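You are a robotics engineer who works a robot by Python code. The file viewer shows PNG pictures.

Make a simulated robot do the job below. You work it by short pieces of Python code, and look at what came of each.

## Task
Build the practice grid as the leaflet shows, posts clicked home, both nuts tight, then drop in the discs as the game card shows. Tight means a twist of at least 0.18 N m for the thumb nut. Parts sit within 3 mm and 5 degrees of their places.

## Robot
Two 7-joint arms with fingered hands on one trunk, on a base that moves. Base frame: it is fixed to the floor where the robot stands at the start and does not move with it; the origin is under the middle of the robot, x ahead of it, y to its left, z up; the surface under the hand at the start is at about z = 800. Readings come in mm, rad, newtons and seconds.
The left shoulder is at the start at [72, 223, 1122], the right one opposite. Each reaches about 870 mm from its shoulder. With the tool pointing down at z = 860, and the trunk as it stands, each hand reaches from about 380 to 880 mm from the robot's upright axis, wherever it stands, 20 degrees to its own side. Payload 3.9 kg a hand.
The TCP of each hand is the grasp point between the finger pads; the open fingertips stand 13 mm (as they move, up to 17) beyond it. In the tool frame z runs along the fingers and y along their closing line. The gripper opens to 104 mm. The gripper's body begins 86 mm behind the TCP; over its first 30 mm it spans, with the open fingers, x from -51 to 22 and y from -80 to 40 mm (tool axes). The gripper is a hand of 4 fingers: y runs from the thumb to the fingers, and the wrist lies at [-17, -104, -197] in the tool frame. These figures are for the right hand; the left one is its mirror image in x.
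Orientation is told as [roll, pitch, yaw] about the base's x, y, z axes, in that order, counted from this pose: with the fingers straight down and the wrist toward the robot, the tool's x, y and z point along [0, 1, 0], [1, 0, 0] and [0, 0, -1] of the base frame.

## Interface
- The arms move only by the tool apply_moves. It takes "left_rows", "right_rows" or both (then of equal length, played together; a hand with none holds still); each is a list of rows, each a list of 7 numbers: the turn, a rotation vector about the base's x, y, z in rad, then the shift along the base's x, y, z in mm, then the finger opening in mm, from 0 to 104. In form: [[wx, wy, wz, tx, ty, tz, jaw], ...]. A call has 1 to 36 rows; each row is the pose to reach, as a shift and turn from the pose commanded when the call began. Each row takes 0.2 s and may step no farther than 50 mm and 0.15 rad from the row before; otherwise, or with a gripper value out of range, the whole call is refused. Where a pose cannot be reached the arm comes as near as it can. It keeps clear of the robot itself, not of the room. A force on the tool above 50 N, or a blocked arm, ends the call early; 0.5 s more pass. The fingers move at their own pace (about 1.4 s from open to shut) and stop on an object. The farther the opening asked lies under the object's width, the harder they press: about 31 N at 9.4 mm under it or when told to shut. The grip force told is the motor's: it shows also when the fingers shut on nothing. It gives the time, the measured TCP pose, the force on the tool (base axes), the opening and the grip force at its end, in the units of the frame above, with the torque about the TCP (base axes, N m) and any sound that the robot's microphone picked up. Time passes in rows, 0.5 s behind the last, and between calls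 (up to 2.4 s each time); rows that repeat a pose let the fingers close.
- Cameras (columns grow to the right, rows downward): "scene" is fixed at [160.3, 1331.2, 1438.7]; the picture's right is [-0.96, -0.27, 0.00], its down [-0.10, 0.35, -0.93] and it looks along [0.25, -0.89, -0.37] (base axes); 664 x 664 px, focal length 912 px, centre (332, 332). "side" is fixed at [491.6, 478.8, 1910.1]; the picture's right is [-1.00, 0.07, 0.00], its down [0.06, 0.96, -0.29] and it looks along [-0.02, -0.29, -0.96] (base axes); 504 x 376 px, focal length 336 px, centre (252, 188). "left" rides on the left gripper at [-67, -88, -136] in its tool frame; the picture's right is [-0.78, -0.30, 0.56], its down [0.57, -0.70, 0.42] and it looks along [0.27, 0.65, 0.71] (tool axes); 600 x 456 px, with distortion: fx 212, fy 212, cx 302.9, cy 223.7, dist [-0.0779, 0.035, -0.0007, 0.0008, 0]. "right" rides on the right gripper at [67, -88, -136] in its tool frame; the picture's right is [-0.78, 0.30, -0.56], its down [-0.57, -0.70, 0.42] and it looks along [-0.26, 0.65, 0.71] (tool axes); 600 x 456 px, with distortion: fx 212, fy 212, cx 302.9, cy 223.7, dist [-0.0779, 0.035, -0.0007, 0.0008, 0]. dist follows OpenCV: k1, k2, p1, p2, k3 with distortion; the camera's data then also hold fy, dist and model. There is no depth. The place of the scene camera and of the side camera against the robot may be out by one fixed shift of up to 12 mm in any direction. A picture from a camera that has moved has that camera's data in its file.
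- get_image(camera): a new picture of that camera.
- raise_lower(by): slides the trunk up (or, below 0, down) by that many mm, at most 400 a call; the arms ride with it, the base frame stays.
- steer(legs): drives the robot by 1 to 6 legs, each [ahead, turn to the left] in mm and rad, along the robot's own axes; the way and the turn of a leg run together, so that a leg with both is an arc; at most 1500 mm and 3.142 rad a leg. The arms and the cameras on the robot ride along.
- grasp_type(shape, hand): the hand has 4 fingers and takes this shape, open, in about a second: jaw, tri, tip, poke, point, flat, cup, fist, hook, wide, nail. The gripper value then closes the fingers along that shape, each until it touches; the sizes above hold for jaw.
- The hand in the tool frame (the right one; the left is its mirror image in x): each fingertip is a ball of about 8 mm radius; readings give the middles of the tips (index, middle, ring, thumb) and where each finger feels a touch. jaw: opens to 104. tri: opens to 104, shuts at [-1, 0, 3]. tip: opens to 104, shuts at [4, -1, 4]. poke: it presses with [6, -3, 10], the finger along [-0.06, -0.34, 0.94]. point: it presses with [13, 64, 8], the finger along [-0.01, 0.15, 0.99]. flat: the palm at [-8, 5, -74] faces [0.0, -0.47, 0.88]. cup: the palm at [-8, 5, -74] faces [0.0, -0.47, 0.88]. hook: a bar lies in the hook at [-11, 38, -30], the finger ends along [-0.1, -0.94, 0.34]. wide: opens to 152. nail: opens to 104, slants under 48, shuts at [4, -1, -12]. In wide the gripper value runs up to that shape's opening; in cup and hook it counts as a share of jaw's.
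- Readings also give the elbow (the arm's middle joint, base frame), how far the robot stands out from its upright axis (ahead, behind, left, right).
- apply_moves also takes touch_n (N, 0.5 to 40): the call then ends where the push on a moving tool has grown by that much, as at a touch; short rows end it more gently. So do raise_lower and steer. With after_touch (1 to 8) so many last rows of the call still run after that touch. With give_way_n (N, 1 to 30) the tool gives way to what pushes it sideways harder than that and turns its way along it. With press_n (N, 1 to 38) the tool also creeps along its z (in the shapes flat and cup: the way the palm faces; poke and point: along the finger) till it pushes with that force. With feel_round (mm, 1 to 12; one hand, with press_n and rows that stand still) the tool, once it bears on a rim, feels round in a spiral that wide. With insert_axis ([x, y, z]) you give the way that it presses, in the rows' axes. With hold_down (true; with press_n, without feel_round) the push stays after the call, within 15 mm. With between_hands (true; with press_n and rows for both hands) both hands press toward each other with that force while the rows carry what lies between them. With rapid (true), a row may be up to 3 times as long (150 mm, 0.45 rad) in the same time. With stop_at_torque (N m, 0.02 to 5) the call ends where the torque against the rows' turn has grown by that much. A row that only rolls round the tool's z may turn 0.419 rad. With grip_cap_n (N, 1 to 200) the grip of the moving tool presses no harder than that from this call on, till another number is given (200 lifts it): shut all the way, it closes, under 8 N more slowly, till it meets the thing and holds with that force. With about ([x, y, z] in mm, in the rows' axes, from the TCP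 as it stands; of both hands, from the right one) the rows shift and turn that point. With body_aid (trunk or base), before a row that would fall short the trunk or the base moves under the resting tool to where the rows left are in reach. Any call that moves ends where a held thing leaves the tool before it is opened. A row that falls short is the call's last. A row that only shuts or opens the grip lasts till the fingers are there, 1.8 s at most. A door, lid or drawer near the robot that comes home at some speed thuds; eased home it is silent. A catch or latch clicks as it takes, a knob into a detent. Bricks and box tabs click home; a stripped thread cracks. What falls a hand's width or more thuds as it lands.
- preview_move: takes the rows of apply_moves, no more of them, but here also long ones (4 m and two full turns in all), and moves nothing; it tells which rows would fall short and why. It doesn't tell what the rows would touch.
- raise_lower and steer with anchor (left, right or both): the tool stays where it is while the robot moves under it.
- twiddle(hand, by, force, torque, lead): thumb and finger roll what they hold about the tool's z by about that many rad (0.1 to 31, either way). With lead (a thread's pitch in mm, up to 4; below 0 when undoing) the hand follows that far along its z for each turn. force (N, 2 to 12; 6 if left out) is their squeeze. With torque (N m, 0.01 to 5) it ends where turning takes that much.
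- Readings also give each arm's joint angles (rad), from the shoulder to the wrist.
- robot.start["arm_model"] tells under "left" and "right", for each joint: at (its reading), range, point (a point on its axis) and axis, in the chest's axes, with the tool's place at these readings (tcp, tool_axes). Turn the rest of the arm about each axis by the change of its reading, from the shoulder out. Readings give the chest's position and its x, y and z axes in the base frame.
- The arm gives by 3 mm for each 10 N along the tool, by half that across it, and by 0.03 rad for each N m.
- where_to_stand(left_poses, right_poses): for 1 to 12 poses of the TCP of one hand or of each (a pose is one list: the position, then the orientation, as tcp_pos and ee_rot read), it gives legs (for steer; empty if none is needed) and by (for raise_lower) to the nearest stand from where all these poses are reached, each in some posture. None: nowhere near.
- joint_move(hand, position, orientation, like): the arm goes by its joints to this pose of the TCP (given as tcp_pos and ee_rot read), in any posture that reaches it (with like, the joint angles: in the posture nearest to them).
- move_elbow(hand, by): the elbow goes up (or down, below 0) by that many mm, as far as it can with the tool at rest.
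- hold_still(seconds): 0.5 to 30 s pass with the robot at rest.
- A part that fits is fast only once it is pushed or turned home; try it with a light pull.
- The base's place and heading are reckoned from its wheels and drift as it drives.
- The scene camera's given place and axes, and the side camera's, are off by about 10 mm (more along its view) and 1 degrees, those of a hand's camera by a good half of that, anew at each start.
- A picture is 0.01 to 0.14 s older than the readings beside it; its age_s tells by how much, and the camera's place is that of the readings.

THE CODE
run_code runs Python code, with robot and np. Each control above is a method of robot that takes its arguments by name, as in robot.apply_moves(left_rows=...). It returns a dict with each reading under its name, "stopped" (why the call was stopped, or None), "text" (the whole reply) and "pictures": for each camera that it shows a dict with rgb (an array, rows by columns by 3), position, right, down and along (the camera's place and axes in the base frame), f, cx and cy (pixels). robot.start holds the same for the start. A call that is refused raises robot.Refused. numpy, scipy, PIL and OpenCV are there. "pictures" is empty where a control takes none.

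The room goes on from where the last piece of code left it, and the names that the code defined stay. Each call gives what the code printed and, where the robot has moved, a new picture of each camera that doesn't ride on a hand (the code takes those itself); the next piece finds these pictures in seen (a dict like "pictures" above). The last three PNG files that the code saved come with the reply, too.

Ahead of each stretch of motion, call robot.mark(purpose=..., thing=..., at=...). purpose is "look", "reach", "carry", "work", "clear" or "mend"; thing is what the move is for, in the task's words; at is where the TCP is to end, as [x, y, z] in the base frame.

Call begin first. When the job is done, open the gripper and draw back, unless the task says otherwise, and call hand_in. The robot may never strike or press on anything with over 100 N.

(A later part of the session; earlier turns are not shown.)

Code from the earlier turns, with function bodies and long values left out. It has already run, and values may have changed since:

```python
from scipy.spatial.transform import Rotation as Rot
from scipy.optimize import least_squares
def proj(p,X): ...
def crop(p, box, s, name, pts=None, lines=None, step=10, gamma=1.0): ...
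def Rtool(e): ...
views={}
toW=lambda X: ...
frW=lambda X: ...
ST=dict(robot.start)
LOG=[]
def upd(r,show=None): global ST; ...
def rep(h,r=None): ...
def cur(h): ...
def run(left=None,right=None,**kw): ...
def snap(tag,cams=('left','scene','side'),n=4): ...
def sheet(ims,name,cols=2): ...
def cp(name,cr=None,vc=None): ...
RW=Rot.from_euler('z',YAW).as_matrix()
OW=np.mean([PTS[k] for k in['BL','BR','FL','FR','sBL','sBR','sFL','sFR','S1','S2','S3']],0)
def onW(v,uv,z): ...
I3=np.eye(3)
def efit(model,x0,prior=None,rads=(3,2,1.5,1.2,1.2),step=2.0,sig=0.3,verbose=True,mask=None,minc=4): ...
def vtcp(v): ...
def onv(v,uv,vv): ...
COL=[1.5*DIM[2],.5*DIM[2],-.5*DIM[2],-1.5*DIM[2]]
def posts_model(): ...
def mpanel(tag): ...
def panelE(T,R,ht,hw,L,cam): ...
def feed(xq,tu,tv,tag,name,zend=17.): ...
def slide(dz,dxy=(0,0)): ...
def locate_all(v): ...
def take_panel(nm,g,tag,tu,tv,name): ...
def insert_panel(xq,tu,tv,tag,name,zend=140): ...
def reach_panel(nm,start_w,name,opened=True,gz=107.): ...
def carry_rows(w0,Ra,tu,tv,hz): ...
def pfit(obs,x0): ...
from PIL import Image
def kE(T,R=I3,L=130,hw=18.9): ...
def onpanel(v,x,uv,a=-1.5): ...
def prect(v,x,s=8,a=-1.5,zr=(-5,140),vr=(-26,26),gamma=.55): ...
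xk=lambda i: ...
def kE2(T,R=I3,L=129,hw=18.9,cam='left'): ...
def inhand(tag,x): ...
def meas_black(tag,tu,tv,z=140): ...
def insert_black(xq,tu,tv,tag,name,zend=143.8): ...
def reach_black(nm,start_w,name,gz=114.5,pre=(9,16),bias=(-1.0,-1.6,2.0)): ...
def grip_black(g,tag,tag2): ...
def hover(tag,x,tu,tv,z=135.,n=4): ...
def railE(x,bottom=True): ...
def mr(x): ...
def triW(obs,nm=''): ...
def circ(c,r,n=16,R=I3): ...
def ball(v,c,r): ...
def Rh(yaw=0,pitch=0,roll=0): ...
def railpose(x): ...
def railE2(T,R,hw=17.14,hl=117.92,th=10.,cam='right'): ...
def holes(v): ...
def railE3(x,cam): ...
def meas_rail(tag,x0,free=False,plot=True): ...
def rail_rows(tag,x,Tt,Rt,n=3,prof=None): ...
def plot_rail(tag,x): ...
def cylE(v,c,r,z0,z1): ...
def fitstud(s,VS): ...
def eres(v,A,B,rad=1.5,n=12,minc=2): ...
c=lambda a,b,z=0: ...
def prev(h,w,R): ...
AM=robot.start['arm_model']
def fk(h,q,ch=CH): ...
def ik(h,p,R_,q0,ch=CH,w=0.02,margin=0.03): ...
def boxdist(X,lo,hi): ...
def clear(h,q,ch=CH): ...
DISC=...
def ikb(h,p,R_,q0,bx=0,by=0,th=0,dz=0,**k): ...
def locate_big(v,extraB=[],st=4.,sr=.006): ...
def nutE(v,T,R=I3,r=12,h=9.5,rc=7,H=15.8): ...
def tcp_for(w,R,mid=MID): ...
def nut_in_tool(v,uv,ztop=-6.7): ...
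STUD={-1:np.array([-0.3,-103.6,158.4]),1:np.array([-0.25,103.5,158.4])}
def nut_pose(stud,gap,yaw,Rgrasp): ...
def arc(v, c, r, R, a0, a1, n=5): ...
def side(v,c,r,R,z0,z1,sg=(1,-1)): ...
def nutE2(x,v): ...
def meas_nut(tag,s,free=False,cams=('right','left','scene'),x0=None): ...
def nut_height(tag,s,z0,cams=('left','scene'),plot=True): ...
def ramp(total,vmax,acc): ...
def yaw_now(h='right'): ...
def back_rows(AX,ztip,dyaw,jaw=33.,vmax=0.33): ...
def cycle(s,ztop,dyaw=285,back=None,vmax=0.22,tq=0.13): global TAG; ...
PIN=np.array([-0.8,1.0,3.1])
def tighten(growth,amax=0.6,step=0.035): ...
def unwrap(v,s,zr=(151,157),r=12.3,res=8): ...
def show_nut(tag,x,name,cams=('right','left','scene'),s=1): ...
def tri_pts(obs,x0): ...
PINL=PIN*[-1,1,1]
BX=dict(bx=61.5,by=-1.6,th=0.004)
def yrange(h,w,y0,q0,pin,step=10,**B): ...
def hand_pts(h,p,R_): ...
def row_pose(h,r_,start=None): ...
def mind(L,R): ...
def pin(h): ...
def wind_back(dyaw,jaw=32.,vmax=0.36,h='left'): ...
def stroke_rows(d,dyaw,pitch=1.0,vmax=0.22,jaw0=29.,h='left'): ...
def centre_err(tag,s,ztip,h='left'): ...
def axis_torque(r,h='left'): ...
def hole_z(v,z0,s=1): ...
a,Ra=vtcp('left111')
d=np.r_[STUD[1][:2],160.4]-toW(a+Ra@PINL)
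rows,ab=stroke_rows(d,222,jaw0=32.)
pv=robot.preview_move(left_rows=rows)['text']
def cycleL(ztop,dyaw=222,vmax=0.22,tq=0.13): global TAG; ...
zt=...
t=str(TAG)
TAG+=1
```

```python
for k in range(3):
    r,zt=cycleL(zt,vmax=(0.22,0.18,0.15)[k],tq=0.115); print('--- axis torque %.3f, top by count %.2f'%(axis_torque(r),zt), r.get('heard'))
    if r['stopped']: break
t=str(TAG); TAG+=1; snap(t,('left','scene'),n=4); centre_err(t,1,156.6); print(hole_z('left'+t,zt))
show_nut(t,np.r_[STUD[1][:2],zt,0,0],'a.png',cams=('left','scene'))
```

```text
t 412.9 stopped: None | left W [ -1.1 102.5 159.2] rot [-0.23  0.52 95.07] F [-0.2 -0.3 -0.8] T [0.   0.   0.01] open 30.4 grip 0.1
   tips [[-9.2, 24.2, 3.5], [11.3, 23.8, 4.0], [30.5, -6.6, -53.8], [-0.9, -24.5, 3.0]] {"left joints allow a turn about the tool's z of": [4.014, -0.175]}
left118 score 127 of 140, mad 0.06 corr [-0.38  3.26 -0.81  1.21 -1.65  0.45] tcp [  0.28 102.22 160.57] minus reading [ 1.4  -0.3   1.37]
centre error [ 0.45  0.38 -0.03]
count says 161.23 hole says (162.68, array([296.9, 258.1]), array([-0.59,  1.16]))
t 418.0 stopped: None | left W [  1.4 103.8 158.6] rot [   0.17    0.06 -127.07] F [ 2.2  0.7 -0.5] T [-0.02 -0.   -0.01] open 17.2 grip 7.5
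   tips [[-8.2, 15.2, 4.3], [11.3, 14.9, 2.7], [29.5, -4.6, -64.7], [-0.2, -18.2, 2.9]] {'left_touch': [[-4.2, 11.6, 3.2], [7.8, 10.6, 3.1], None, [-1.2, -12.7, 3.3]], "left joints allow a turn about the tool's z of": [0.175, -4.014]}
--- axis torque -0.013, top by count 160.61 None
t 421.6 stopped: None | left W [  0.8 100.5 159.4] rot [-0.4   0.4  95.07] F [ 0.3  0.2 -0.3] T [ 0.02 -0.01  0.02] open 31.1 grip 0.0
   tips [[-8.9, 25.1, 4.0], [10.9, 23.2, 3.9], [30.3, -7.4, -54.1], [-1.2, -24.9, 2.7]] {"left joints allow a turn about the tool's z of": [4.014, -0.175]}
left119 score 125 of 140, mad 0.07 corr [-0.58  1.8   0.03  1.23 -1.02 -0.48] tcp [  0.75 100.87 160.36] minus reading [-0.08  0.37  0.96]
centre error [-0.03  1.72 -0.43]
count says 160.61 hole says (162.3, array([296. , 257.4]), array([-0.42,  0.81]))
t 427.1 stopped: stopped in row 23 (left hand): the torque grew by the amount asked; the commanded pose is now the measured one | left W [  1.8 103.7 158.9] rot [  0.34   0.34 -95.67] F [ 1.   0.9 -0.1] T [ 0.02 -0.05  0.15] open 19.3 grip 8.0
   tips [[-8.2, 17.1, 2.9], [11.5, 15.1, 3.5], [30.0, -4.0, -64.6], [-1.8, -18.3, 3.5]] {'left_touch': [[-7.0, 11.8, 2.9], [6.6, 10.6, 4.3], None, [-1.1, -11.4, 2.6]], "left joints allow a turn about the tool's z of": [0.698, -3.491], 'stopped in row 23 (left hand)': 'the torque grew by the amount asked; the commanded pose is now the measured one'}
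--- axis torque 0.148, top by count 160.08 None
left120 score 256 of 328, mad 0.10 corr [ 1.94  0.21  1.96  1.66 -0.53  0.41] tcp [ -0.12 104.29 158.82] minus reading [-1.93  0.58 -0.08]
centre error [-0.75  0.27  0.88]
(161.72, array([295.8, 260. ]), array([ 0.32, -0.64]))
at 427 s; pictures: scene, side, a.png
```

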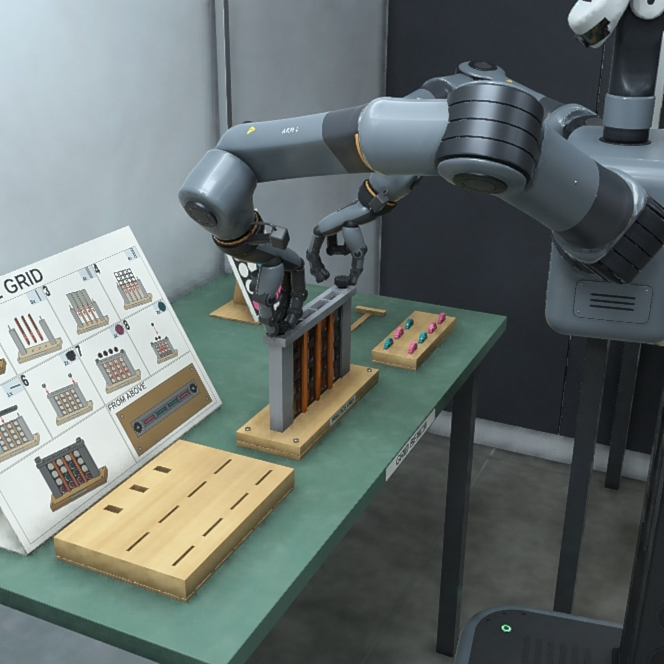

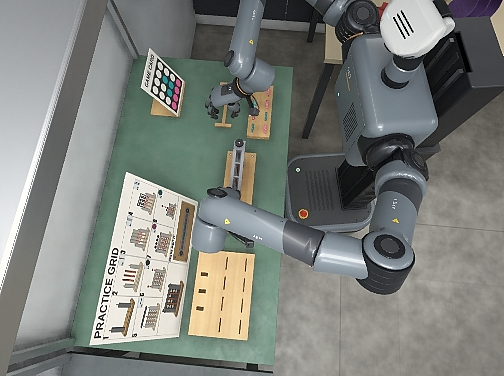

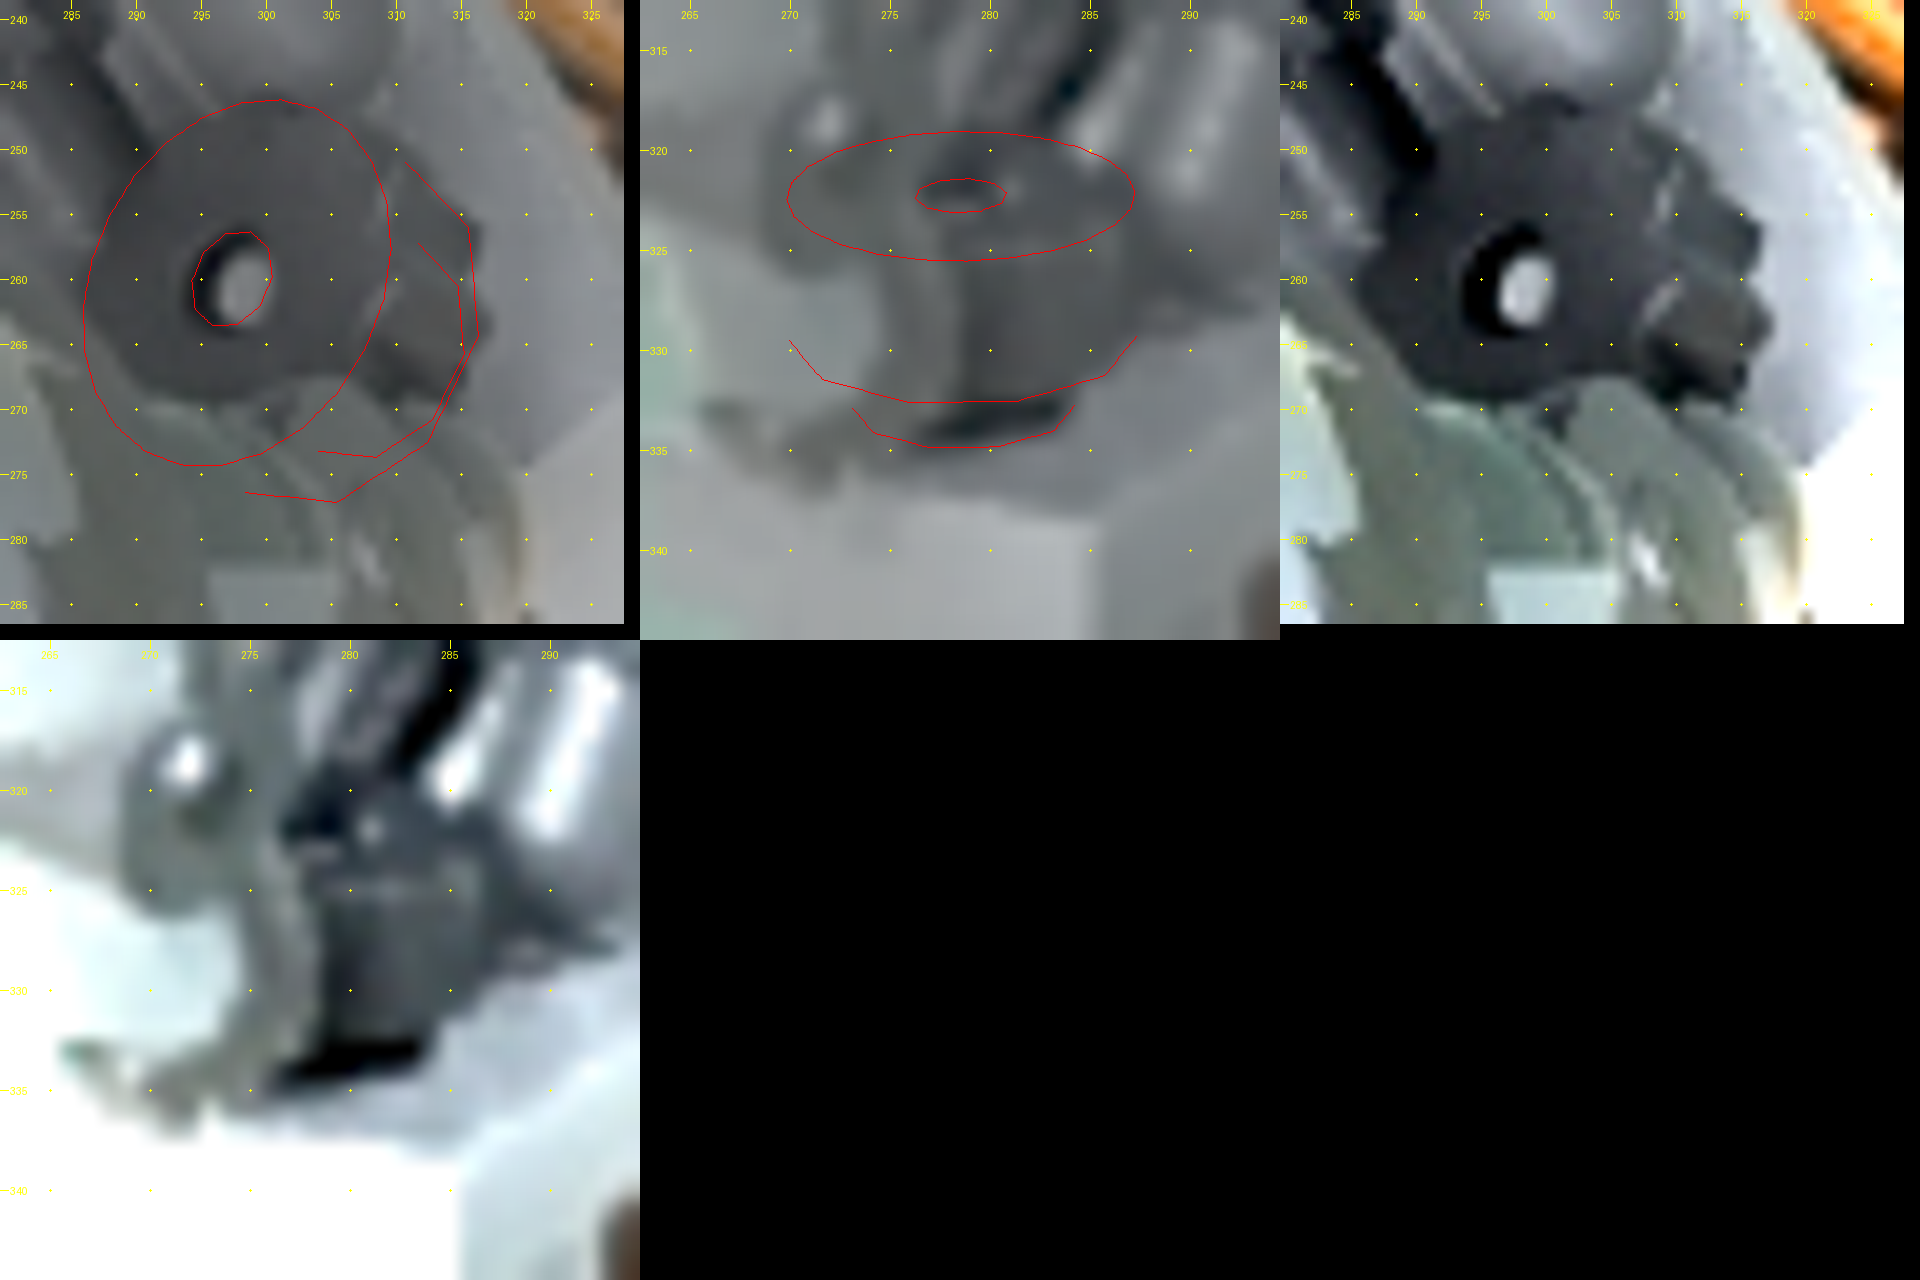

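```python
for e in LOG:
    if 305<e.get('t',0)<340 and 'right_ee_rot' in e:
        R_=Rtool(e['right_ee_rot']); y=np.degrees(np.arctan2(*((R_[:,1]@RW)[[1,0]])))
        print(e['t'],e.get('right_shape'),'yaw %.1f'%y,'Tz',e['right_torque'][2],'F',e['right_force'],'grip',e['right_gripper_force'],'z',round(toW(e['right_tcp_pos'])[2],1),str(e.get('stopped'))[:50])
```

```text
306.2 tip yaw 54.4 Tz 0.02 F [0.8, -0.2, 0.1] grip 0.1 z 158.0 None
312.6 tip yaw -128.2 Tz 0.13 F [-1.4, 2.0, 0.2] grip 8.7 z 160.0 stopped in row 23 (right hand): the torque grew by
318.1 tip yaw -166.4 Tz -0.04 F [-4.8, 13.3, -0.9] grip 19.9 z 158.7 None
320.5 tip yaw -166.5 Tz -0.02 F [-0.4, -0.3, 1.2] grip 0.0 z 158.8 None
324.0 tip yaw 28.3 Tz -0.01 F [0.0, 0.9, -0.2] grip 0.0 z 179.0 None
324.9 tri yaw 28.2 Tz -0.04 F [-0.4, 0.0, -0.9] grip 0.0 z 178.8 None
329.8 tri yaw 28.2 Tz -0.01 F [-0.2, -0.5, 0.6] grip 0.1 z 160.5 None
332.2 tri yaw 28.2 Tz 0.05 F [0.0, 0.6, 0.1] grip 17.6 z 157.8 None
336.6 tri yaw 10.0 Tz 0.2 F [0.3, -0.8, -0.1] grip 18.3 z 158.2 stopped in row 10 (right hand): the torque grew by
337.7 tri yaw 3.3 Tz 0.12 F [4.4, 4.6, 0.7] grip 18.1 z 159.4 None
at 427 s; pictures: none, as the robot has not moved
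```

```python
for e in LOG:
    if 337<e.get('t',0)<345 and 'right_ee_rot' in e:
        R_=Rtool(e['right_ee_rot']); y=np.degrees(np.arctan2(*((R_[:,1]@RW)[[1,0]])))
        print(e['t'],e.get('right_shape'),'yaw %.1f'%y,'Tz',e['right_torque'][2],'F',e['right_force'],'grip',e['right_gripper_force'],'z',round(toW(e['right_tcp_pos'])[2],1),str(e.get('stopped'))[:50])
def tighten(growth,amax=0.6,step=0.03,h='left',first=0,**kw):
    p,R_=cur(h); ab=[float(x) for x in R_@pin(h)]
    rows=[[0,0,0,0,0,0,0.]]*first+[[0,0,-float(a),0,0,0,0.] for a in np.arange(step,amax,step)]
    r=run(**{h:rows},about=ab,stop_at_torque=growth,**kw); print('yaw %.1f torque about the stud %.3f'%(yaw_now(h),axis_torque(r,h)),'heard',r.get('heard')); return r
r=tighten(0.10,amax=0.34,first=1,grip_cap_n=18)
```

```text
337.7 tri yaw 3.3 Tz 0.12 F [4.4, 4.6, 0.7] grip 18.1 z 159.4 None
340.2 tri yaw -14.0 Tz 0.27 F [4.6, 5.9, 0.5] grip 18.0 z 159.2 None
343.2 tri yaw -13.3 Tz 0.02 F [-0.1, 0.3, 0.2] grip 0.1 z 159.1 None
t 430.1 stopped: stopped in row 6 (left hand): the torque grew by the amount asked; the commanded pose is now the measured one | left W [  1.3 103.8 158.9] rot [   0.29    0.11 -102.03] F [-0.5  0.   0.2] T [-0.05 -0.03  0.21] open 16.2 grip 18.2
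   tips [[-7.4, 16.1, 3.8], [11.3, 13.1, 4.0], [30.0, -4.0, -64.6], [0.1, -18.4, 3.6]] {'left_touch': [[-6.5, 12.2, 4.4], [8.8, 10.5, 3.7], None, [1.1, -12.3, 2.7]], "left joints allow a turn about the tool's z of": [0.524, -3.665], 'stopped in row 6 (left hand)': 'the torque grew by the amount asked; the commanded pose is now the measured one'}
yaw -102.0 torque about the stud 0.211 heard None
at 430 s; pictures: scene, side
```

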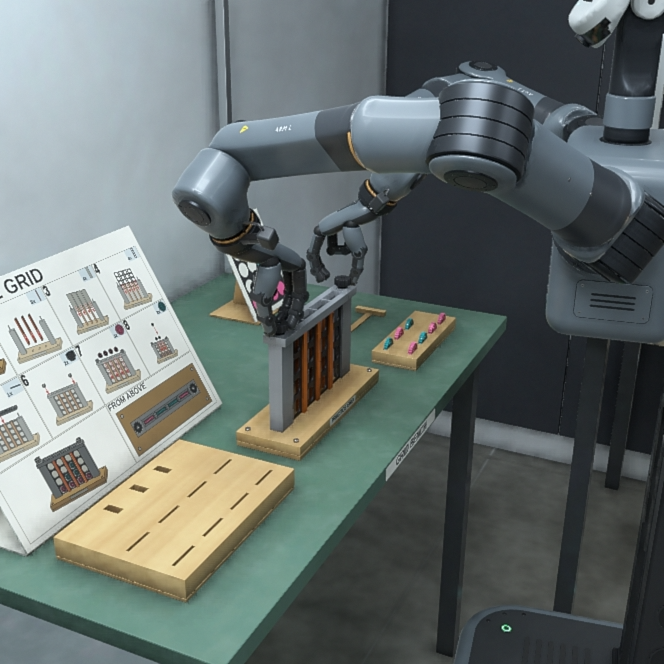

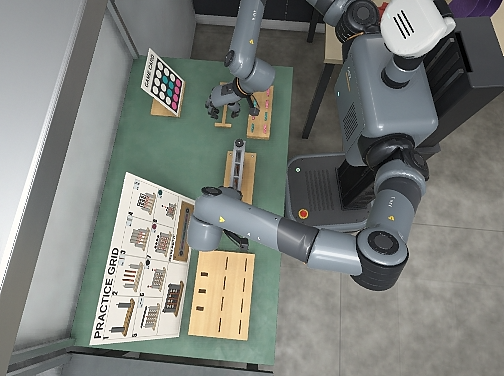

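```python
r=tighten(0.09,amax=0.16)
print([ (robot.get_image(camera='left').get('left_torque')) for _ in range(3)])
```

```text
t 431.4 stopped: None | left W [  2.  104.  160.2] rot [   0.57    0.29 -110.63] F [ 3.3 -2.  -0.3] T [-0.02 -0.01  0.19] open 16.1 grip 18.5
   tips [[-8.7, 16.8, 3.1], [10.6, 13.0, 3.5], [30.0, -4.0, -64.6], [1.2, -16.7, 2.4]] {'left_touch': [[-7.0, 11.1, 3.4], [7.0, 10.1, 3.7], None, [2.2, -11.9, 2.6]], "left joints allow a turn about the tool's z of": [0.349, -3.84]}
yaw -110.6 torque about the stud 0.187 heard None
[None, None, None]
at 431 s; pictures: scene, side
```

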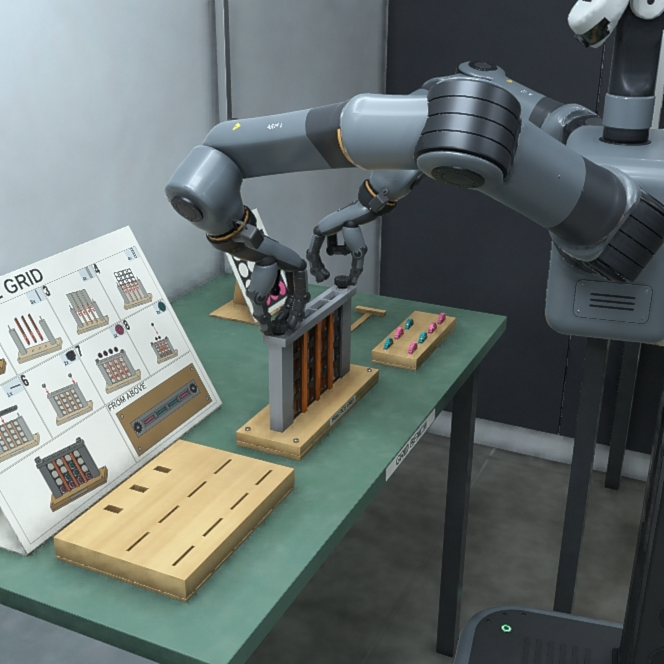

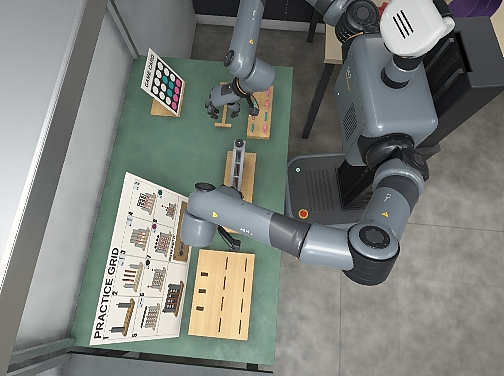

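```python
r=tighten(0.085,amax=0.31)
t=str(TAG); TAG+=1; snap(t,('left','scene'),n=4); centre_err(t,1,156.6)
show_nut(t,np.r_[STUD[1][:2],159.7,0,0],'a.png',cams=('left','scene'))
```

```text
t 434.8 stopped: None | left W [  3.3 103.4 159.1] rot [   0.74    0.34 -127.81] F [ 6.7 -1.2  1.8] T [-0.03 -0.01  0.25] open 16.5 grip 17.9
   tips [[-7.9, 18.2, 3.4], [10.6, 13.0, 3.5], [30.0, -4.0, -64.6], [-2.3, -17.2, 2.5]] {'left_touch': [[-6.3, 12.6, 4.1], [8.5, 9.1, 3.4], None, [-1.0, -12.0, 3.2]], "left joints allow a turn about the tool's z of": [0.0, -4.014]}
yaw -127.8 torque about the stud 0.241 heard None
left121 score 101 of 118, mad 0.08 corr [-0.36 -0.07  1.13  1.2  -1.28  0.28] tcp [  2.11 103.17 158.98] minus reading [-1.17 -0.27 -0.12]
centre error [-2.32  1.61  0.72]
at 435 s; pictures: scene, side, a.png
```

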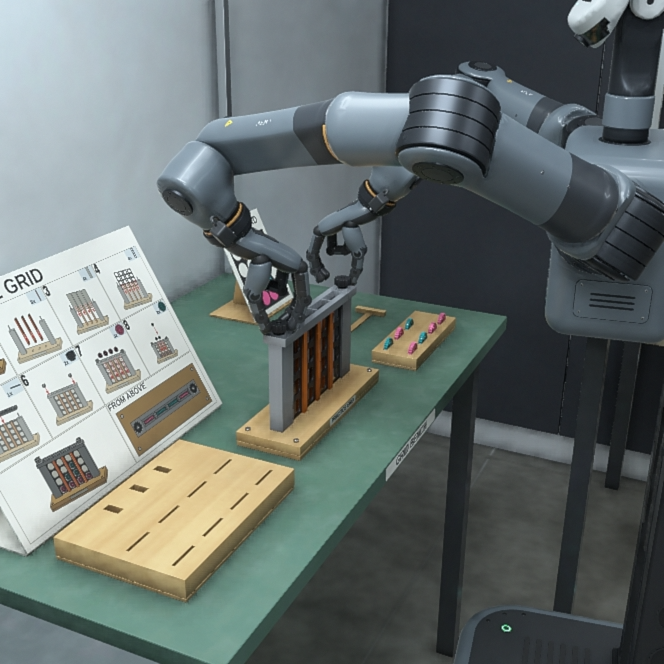

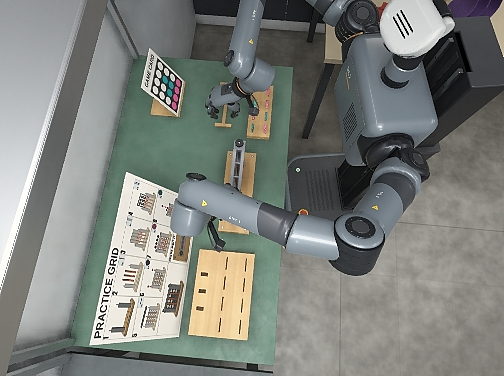

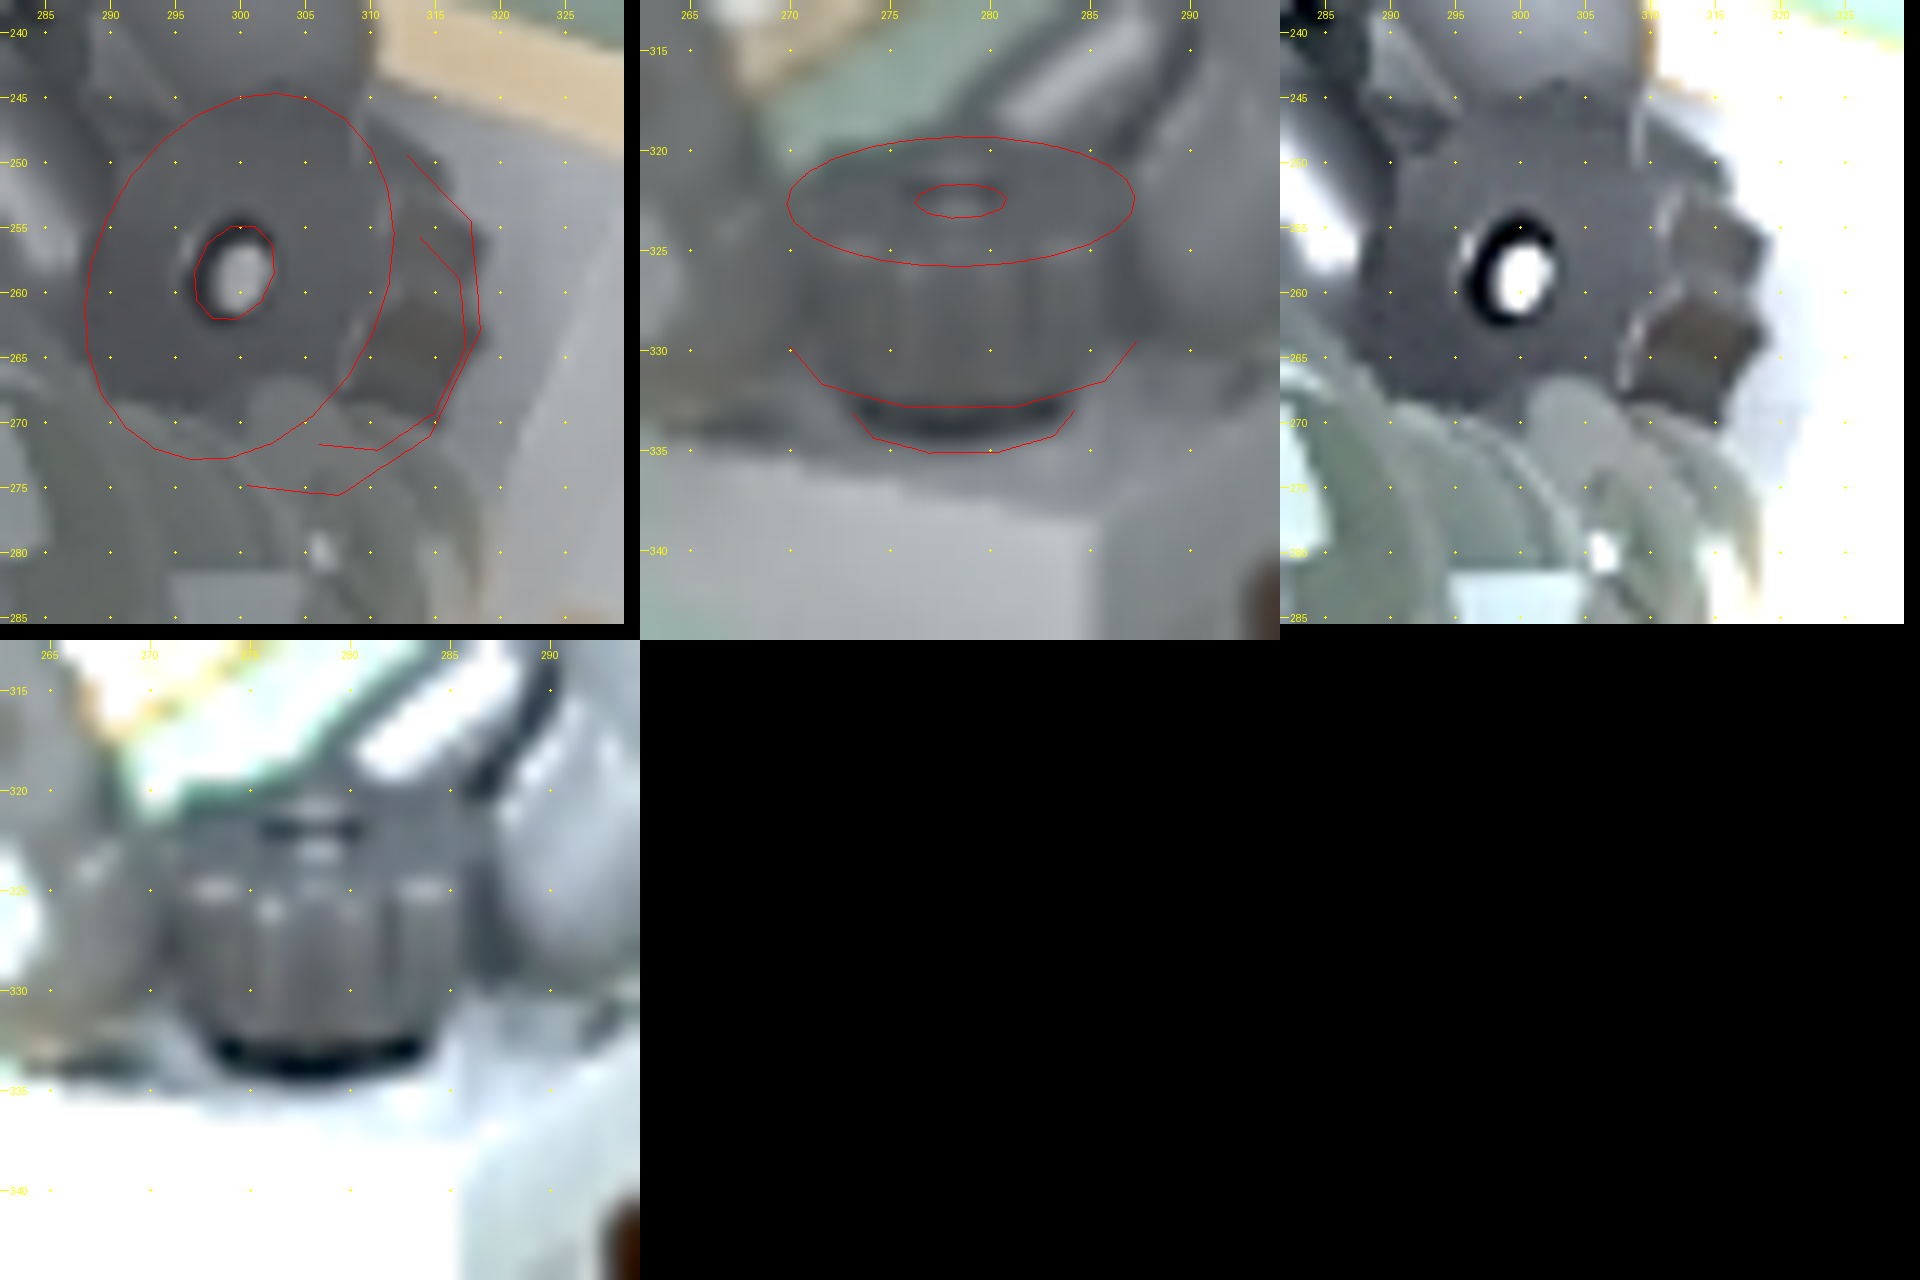

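```python
r=robot.hold_still(seconds=0.5); upd(r); rep('left',r); print(axis_torque(r)); print(r['text'][:1500])
```

```text
t 435.3 stopped: None | left W [  3.3 103.5 159.1] rot [   0.74    0.34 -127.81] F [ 4.6 -0.6  2.4] T [ 0.   -0.03  0.28] open 16.5 grip 17.7
   tips [[-7.9, 18.2, 3.4], [10.6, 13.0, 3.5], [30.0, -4.0, -64.6], [-2.3, -17.2, 2.5]] {'left_mean force': [5.03, -2.65, 2.09], 'left_touch': [[-6.1, 12.7, 4.3], [8.4, 8.3, 3.9], None, [-1.2, -12.0, 3.0]], 'right_mean force': [-0.21, -0.1, -0.45]}
0.27314827409475856
t: 435.3
left_tcp_pos: [533.6, 245.4, 980.4]
left_ee_rot: [0.013, 0.006, -2.395]
left_force: [4.4, -1.3, 2.4]
left_mean force: [5.03, -2.65, 2.09]
left_torque: [0.0, -0.03, 0.28]
left_opening: 16.5
left_gripper_force: 17.7
left_shape: tri
left_fingertips: [[-7.9, 18.2, 3.4], [10.6, 13.0, 3.5], [30.0, -4.0, -64.6], [-2.3, -17.2, 2.5]]
left_touch: [[-6.1, 12.7, 4.3], [8.4, 8.3, 3.9], -, [-1.2, -12.0, 3.0]]
left_joint angles: [-1.103, 2.534, 1.105, 1.538, 2.724, -1.559, -1.963]
left_elbow: [295.0, 395.3, 1274.0]
right_tcp_pos: [538.3, -77.8, 940.0]
right_ee_rot: [0.0, 0.001, -0.168]
right_force: [0.2, -0.1, -0.4]
right_mean force: [-0.21, -0.1, -0.45]
right_torque: [0.01, -0.04, 0.03]
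right_opening: 37.7
right_gripper_force: 0.1
right_shape: tri
right_fingertips: [[9.6, 26.6, 3.9], [-10.1, 27.2, 4.0], [-30.3, -7.4, -53.7], [-0.5, -27.4, 2.5]]
right_joint angles: [1.576, 1.154, -1.379, 2.147, -2.035, 1.41, -1.573]
right_elbow: [364.6, -404.1, 1211.8]
trunk travel left (down, up): [-579.0, 361.0]
robot x, y, heading: [61.5, -1.5, 0.004]
stands out: [614.0, 235.0, 478.0, 475.0]
chest position: [61.0, -0.2, 1126.8]
chest axes: [[1.0, 0.0012, -0.0009], [-0.0012, 1.0, 0.0005], [0.0009, -0.0005, 1.0]]
at 435 s; pictures: scene, side
```

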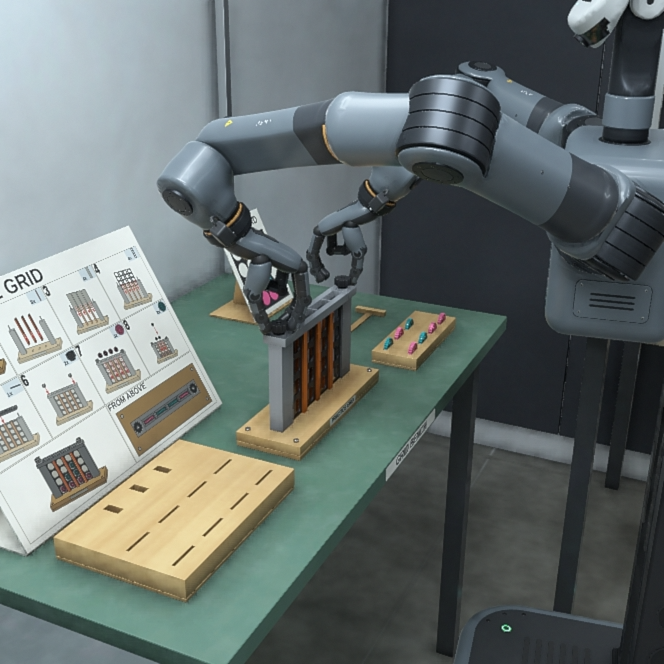

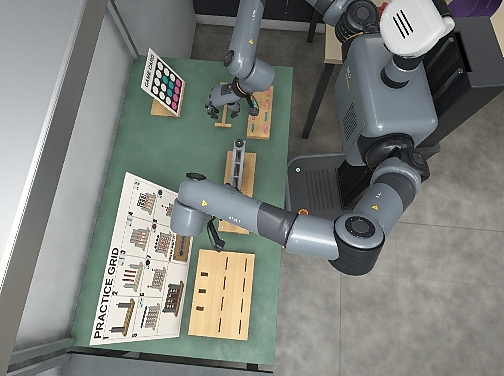

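```python
qr=np.array(ST['right_joint angles']); lo,hi=np.array(AM['right']['range']).T
def marg(q): return np.minimum(q-lo,hi-q)
for (bx,by,th) in [(61.5,0,0),(0,0,0),(-40,0,0),(-75,0,0),(-100,0,0),(-75,0,-0.16),(-40,0,-0.16),(-40,0,-.3),(-75,0,-.3)]:
    out=[]
    for nm,w in [(k,np.r_[DISC[k][:2],z]) for k,z in(('P1',2),('P3',2),('P4',2),('P4',60),('T3',2))]+[('c4',[0,COL[3],165]),('c1',[0,COL[0],165]),('c1',[0,COL[0],185])]:
        q,e=ikb('right',frW(np.array(w,float)),Rh(0),qr,bx=bx,by=by,th=th); m=marg(q)
        out.append('%s e%.0f j%d %.2f'%(nm,e,m.argmin()+1,m.min()))
    print(bx,th,' | '.join(out))
print(DISC)
P=[[*map(float,frW(np.r_[DISC[k][:2],2])),0,0,float(np.radians(-9.41))] for k in('P1','P3','P4','T3')]+[[*map(float,frW([0,c,175])),0,0,float(np.radians(-9.41))] for c in (COL[0],COL[3])]
print(robot.where_to_stand(right_poses=P)['text'])
```

```text
61.5 0 P1 e0 j4 0.05 | P3 e35 j4 0.03 | P4 e56 j3 0.03 | P4 e68 j3 0.03 | T3 e9 j3 0.03 | c4 e0 j6 0.35 | c1 e0 j6 0.38 | c1 e0 j6 0.36
0 0 P1 e0 j4 0.19 | P3 e0 j4 0.03 | P4 e8 j4 0.03 | P4 e14 j4 0.03 | T3 e0 j4 0.14 | c4 e0 j6 0.44 | c1 e0 j6 0.46 | c1 e0 j6 0.44
-40 0 P1 e0 j4 0.31 | P3 e0 j4 0.14 | P4 e0 j4 0.10 | P4 e0 j4 0.05 | T3 e0 j4 0.28 | c4 e0 j6 0.50 | c1 e0 j6 0.51 | c1 e0 j6 0.49
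-75 0 P1 e0 j4 0.42 | P3 e0 j4 0.26 | P4 e0 j4 0.22 | P4 e0 j4 0.18 | T3 e0 j4 0.41 | c4 e0 j6 0.53 | c1 e0 j2 0.47 | c1 e0 j2 0.47
-100 0 P1 e0 j4 0.50 | P3 e0 j4 0.34 | P4 e0 j4 0.31 | P4 e0 j4 0.27 | T3 e0 j4 0.50 | c4 e0 j6 0.57 | c1 e0 j2 0.41 | c1 e0 j2 0.41
-75 -0.16 P1 e0 j4 0.56 | P3 e0 j4 0.39 | P4 e0 j4 0.34 | P4 e0 j4 0.30 | T3 e0 j4 0.55 | c4 e0 j6 0.59 | c1 e0 j2 0.16 | c1 e0 j2 0.17
-40 -0.16 P1 e0 j4 0.44 | P3 e0 j4 0.26 | P4 e0 j4 0.22 | P4 e0 j4 0.18 | T3 e0 j4 0.42 | c4 e0 j6 0.54 | c1 e0 j2 0.28 | c1 e0 j2 0.29
-40 -0.3 P1 e0 j4 0.56 | P3 e0 j4 0.38 | P4 e0 j4 0.33 | P4 e0 j4 0.29 | T3 e0 j4 0.54 | c4 e0 j2 0.60 | c1 e0 j2 0.03 | c1 e0 j2 0.03
-75 -0.3 P1 e0 j5 0.58 | P3 e0 j4 0.51 | P4 e0 j4 0.46 | P4 e0 j4 0.42 | T3 e0 j5 0.62 | c4 e0 j2 0.54 | c1 e17 j2 0.03 | c1 e17 j2 0.03
{'T1': (-28.4, -236.1), 'P2': (-28.4, -286.1), 'T3': (-28.4, -336.1), 'P1': (-72.5, -236.1), 'T2': (-72.5, -286.1), 'P3': (-72.5, -336.1), 'P4': (-72.5, -386.1)}
legs: []
by: 100.0
at 435 s; pictures: scene, side
```

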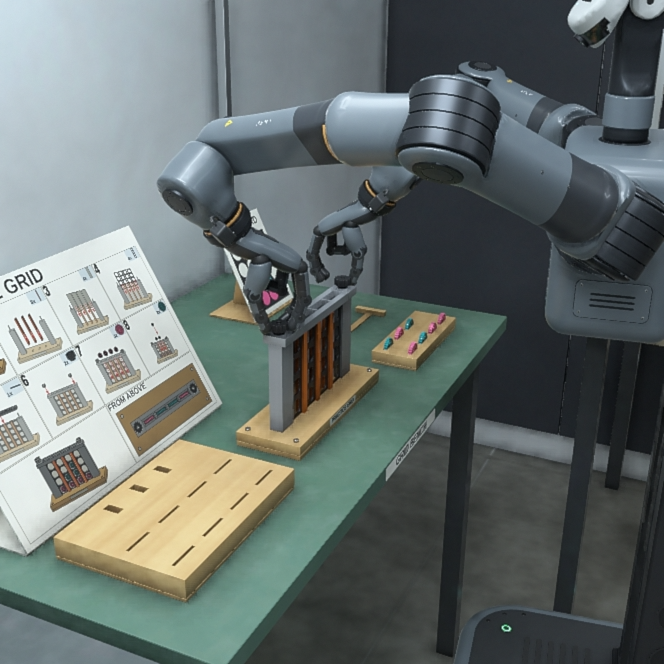

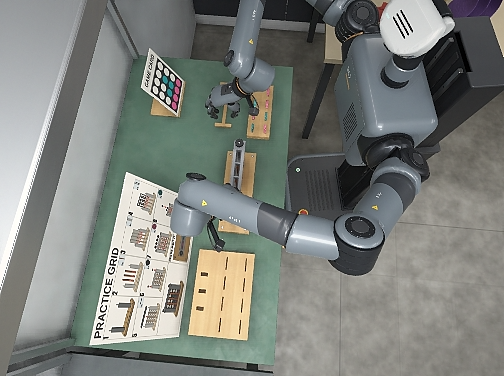

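```python
snap('122',('side','scene','right','left'),n=4); TAG=123
p=cp('side122')
L=[]
for bx in (61.5,-75):
    P=np.array([[bx+320,-260,0],[bx+320,260,0],[bx-240,260,0],[bx-240,-260,0],[bx+320,-260,0]],float); L.append(proj(p,P))
im=crop(p,(200,0,504,376),3,'a.png',lines=L,gamma=.6,step=50)
for k in('P4','P3'):
    q,e=ikb('right',frW(np.r_[DISC[k][:2],2.]),Rh(0),qr,bx=-75); print(k,fk('right',q)[2][3]+[-75,0,0])
crop(views['scene122']['p'],(400,250,664,664),2,'b.png',gamma=.6,step=50)
```

```text
P4 [ 122.22 -482.87 1189.81]
P3 [ 169.82 -460.72 1176.25]
at 435 s; pictures: a.png, b.png
```

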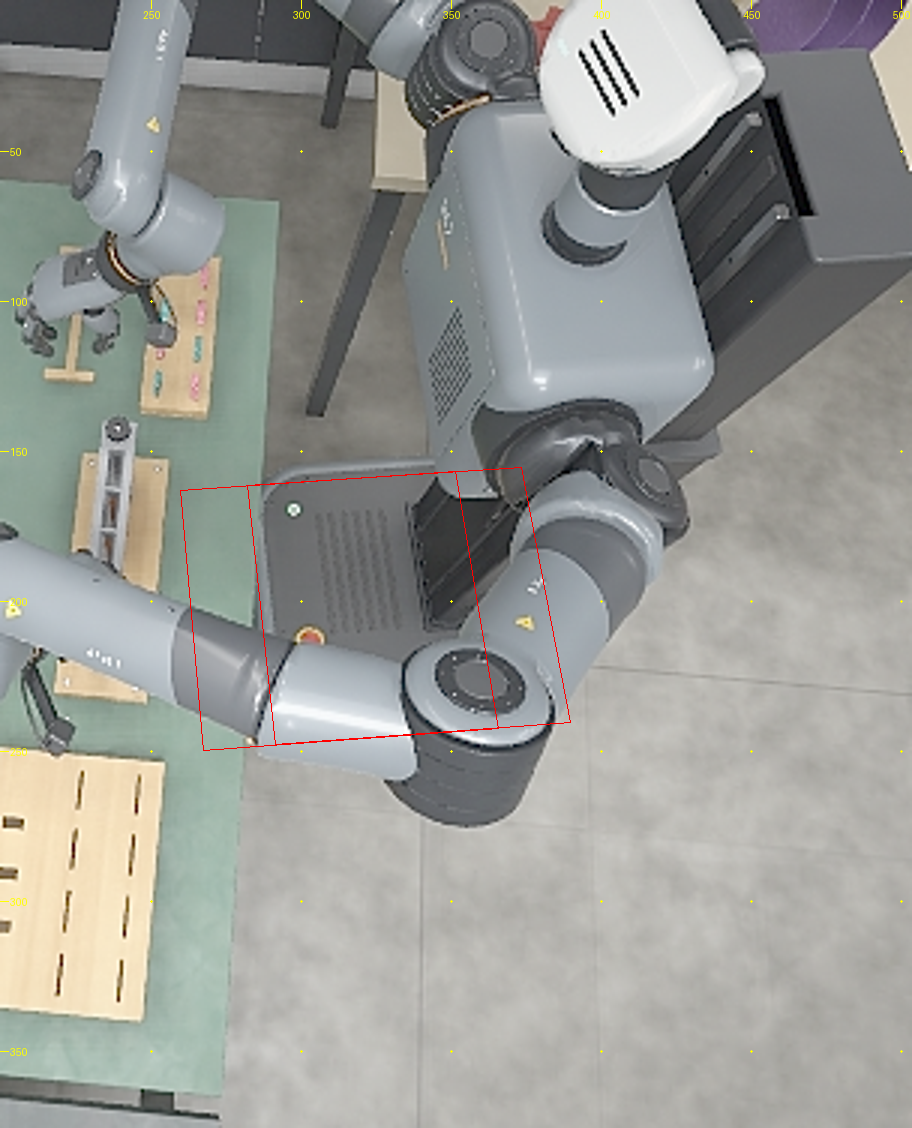

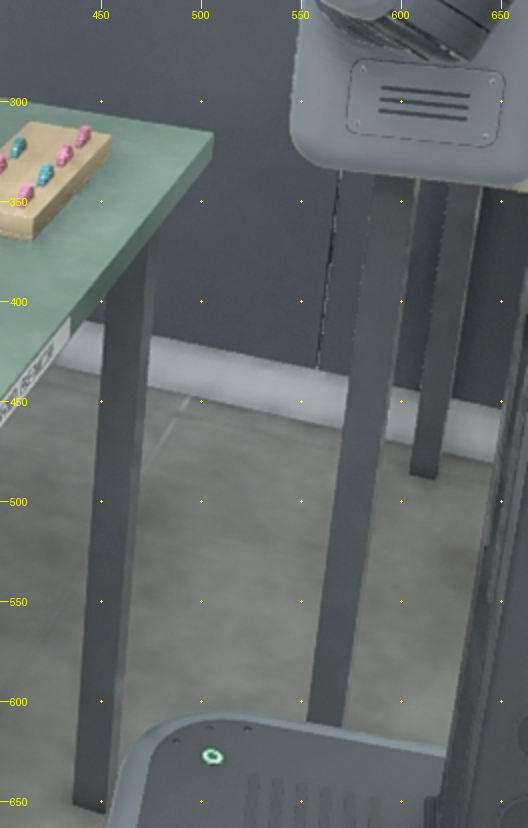

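```python
Image.fromarray(views['left122']['p']['rgb']).resize((1200,912),Image.BICUBIC).save('l.png')
def on(v,uv,z): return frW(onW(v,uv,z-OW[2]))
print('leg foot',on('side122',(305,137),0),'corner',[on('side122',(324,63),z) for z in(700,750,800)],[on('side122',(503,55),z) for z in(750,)])
ks=[k for k in views if k.startswith('side')]; print(ks[:5])
ims=[crop(views[k]['p'],(280,0,504,170),4,None,gamma=.7,step=50) for k in (ks[0],ks[len(ks)//2])]
sheet(ims,'a.png')
```

```text
leg foot [  87.14 -411.52    0.  ] corner [array([ 116.81, -423.54,  700.  ]), array([ 132.59, -386.7 ,  750.  ]), array([ 148.37, -349.85,  800.  ])] [array([-605.27, -374.44,  750.  ])]
['side0', 'side1', 'side5', 'side27', 'side30']
at 435 s; pictures: l.png, a.png
```

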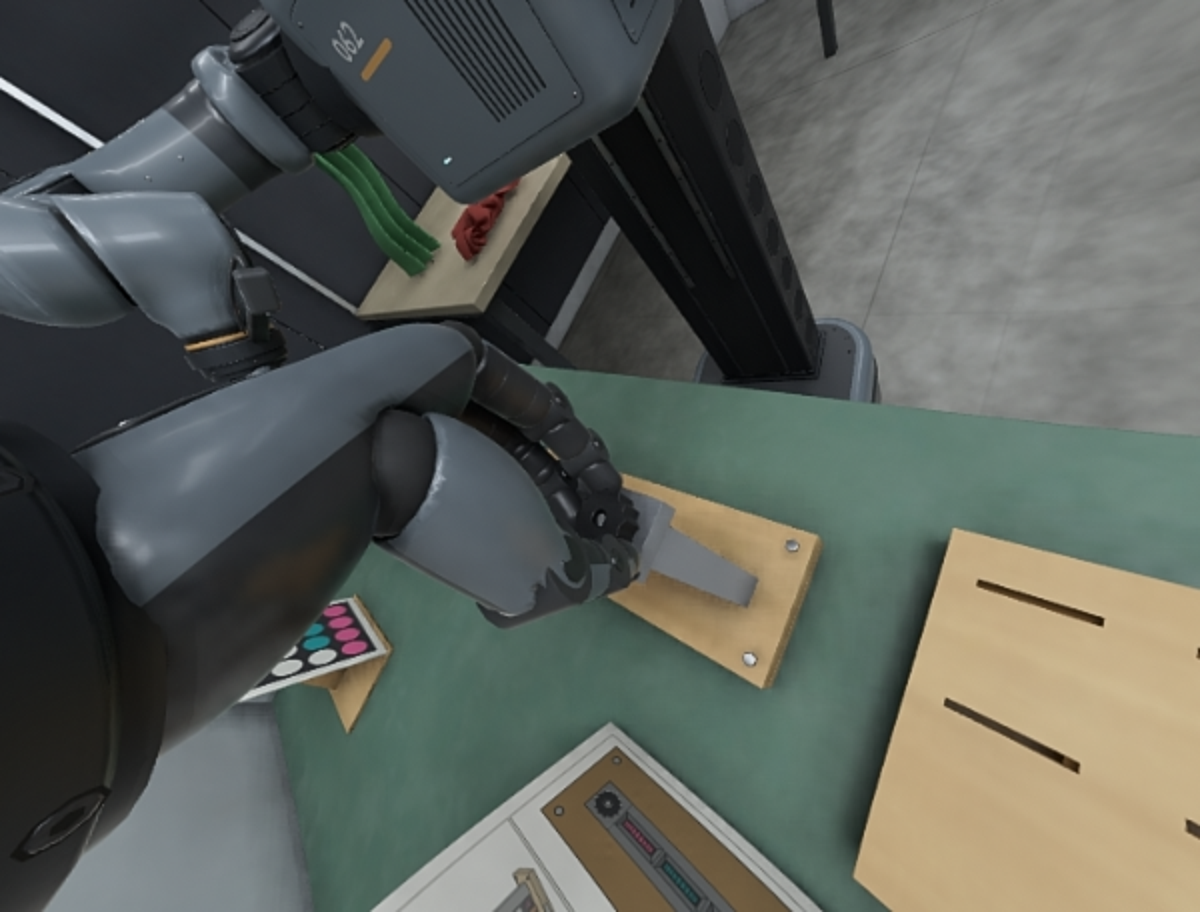

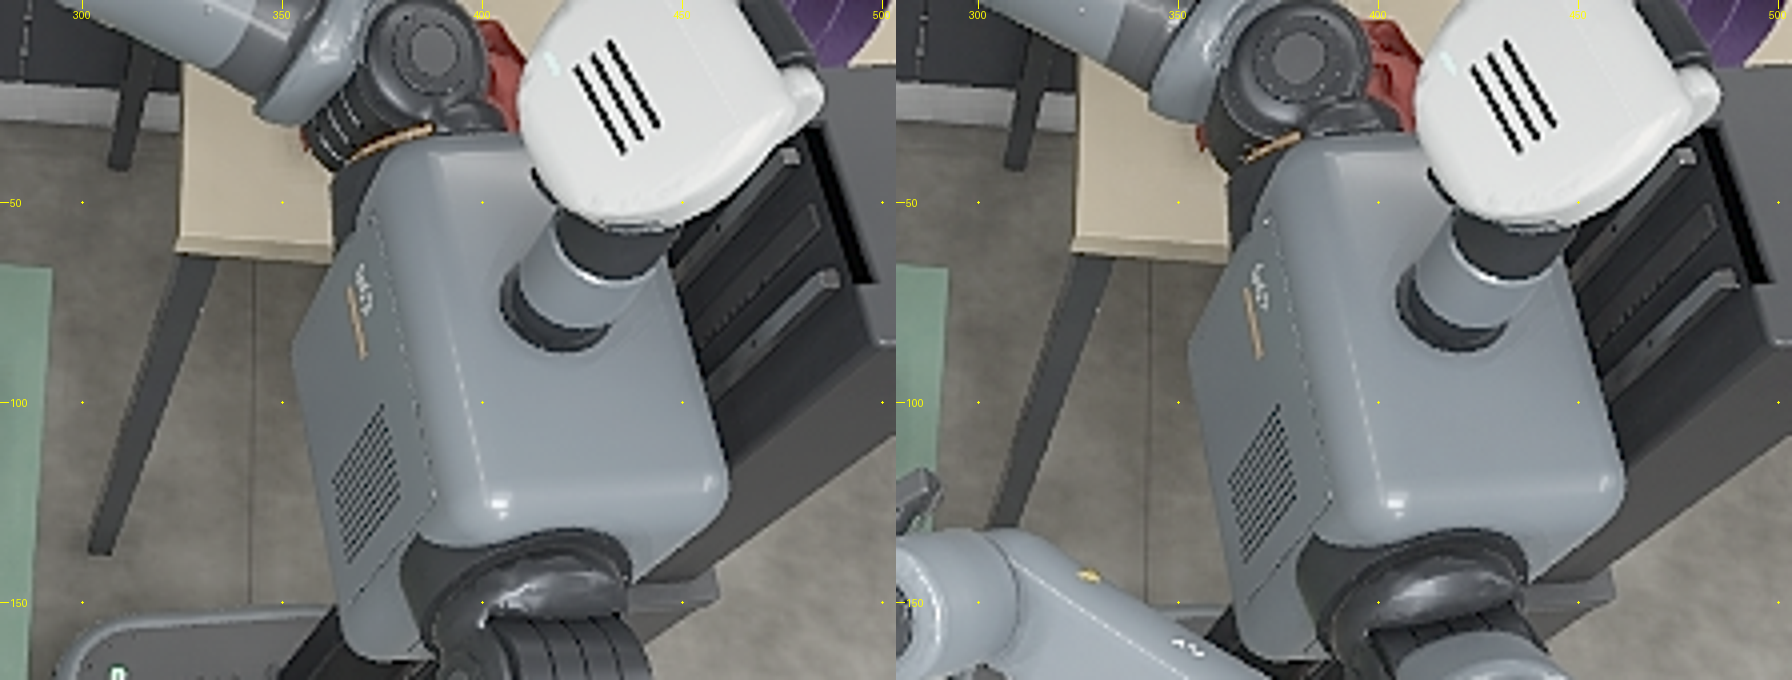

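```python
print('green foot',on('left122',(208,135),750),'red',on('left122',(235,122),750),'bench corner',on('left122',(242,153),750),on('left122',(179,156),750))
p=cp('left122'); print(p['position'])
for z in(850,950,1050): print(z,on('left122',(166,76),z))
ql=np.array(ST['left_joint angles'])
for w_,y,pt in [([123,272,185],-55,-8),([110,272,170],-50,-8),([100,272,160],-50,-15),([110,272,160],-40,-10)]:
    q,e=ikb('left',frW(np.array(w_,float)),Rh(y,pt),ql,**BX); print(w_,y,q.round(2),round(e,1))
```

```text
green foot [-161.07 -979.59  750.  ] red [-156.66 -664.79  750.  ] bench corner [ 102.12 -426.02  750.  ] [  -78.61 -1373.02   750.  ]
[ 554.36  354.55 1111.9 ]
850 [ -6071.91 -10155.77    850.  ]
950 [-3541.85 -6142.69   950.  ]
1050 [-1011.8  -2129.62  1050.  ]
[123, 272, 185] -55 [-1.12  2.4   0.98  1.17  2.83 -1.12 -1.28] 34.9
[110, 272, 170] -50 [-1.12  2.36  0.96  1.24  2.83 -1.04 -1.24] 23.1
[100, 272, 160] -50 [-1.12  2.23  0.98  1.38  2.83 -0.96 -1.26] 38.7
[110, 272, 160] -40 [-1.12  2.31  0.93  1.32  2.83 -0.88 -1.13] 11.0
at 435 s; pictures: none, as the robot has not moved
```

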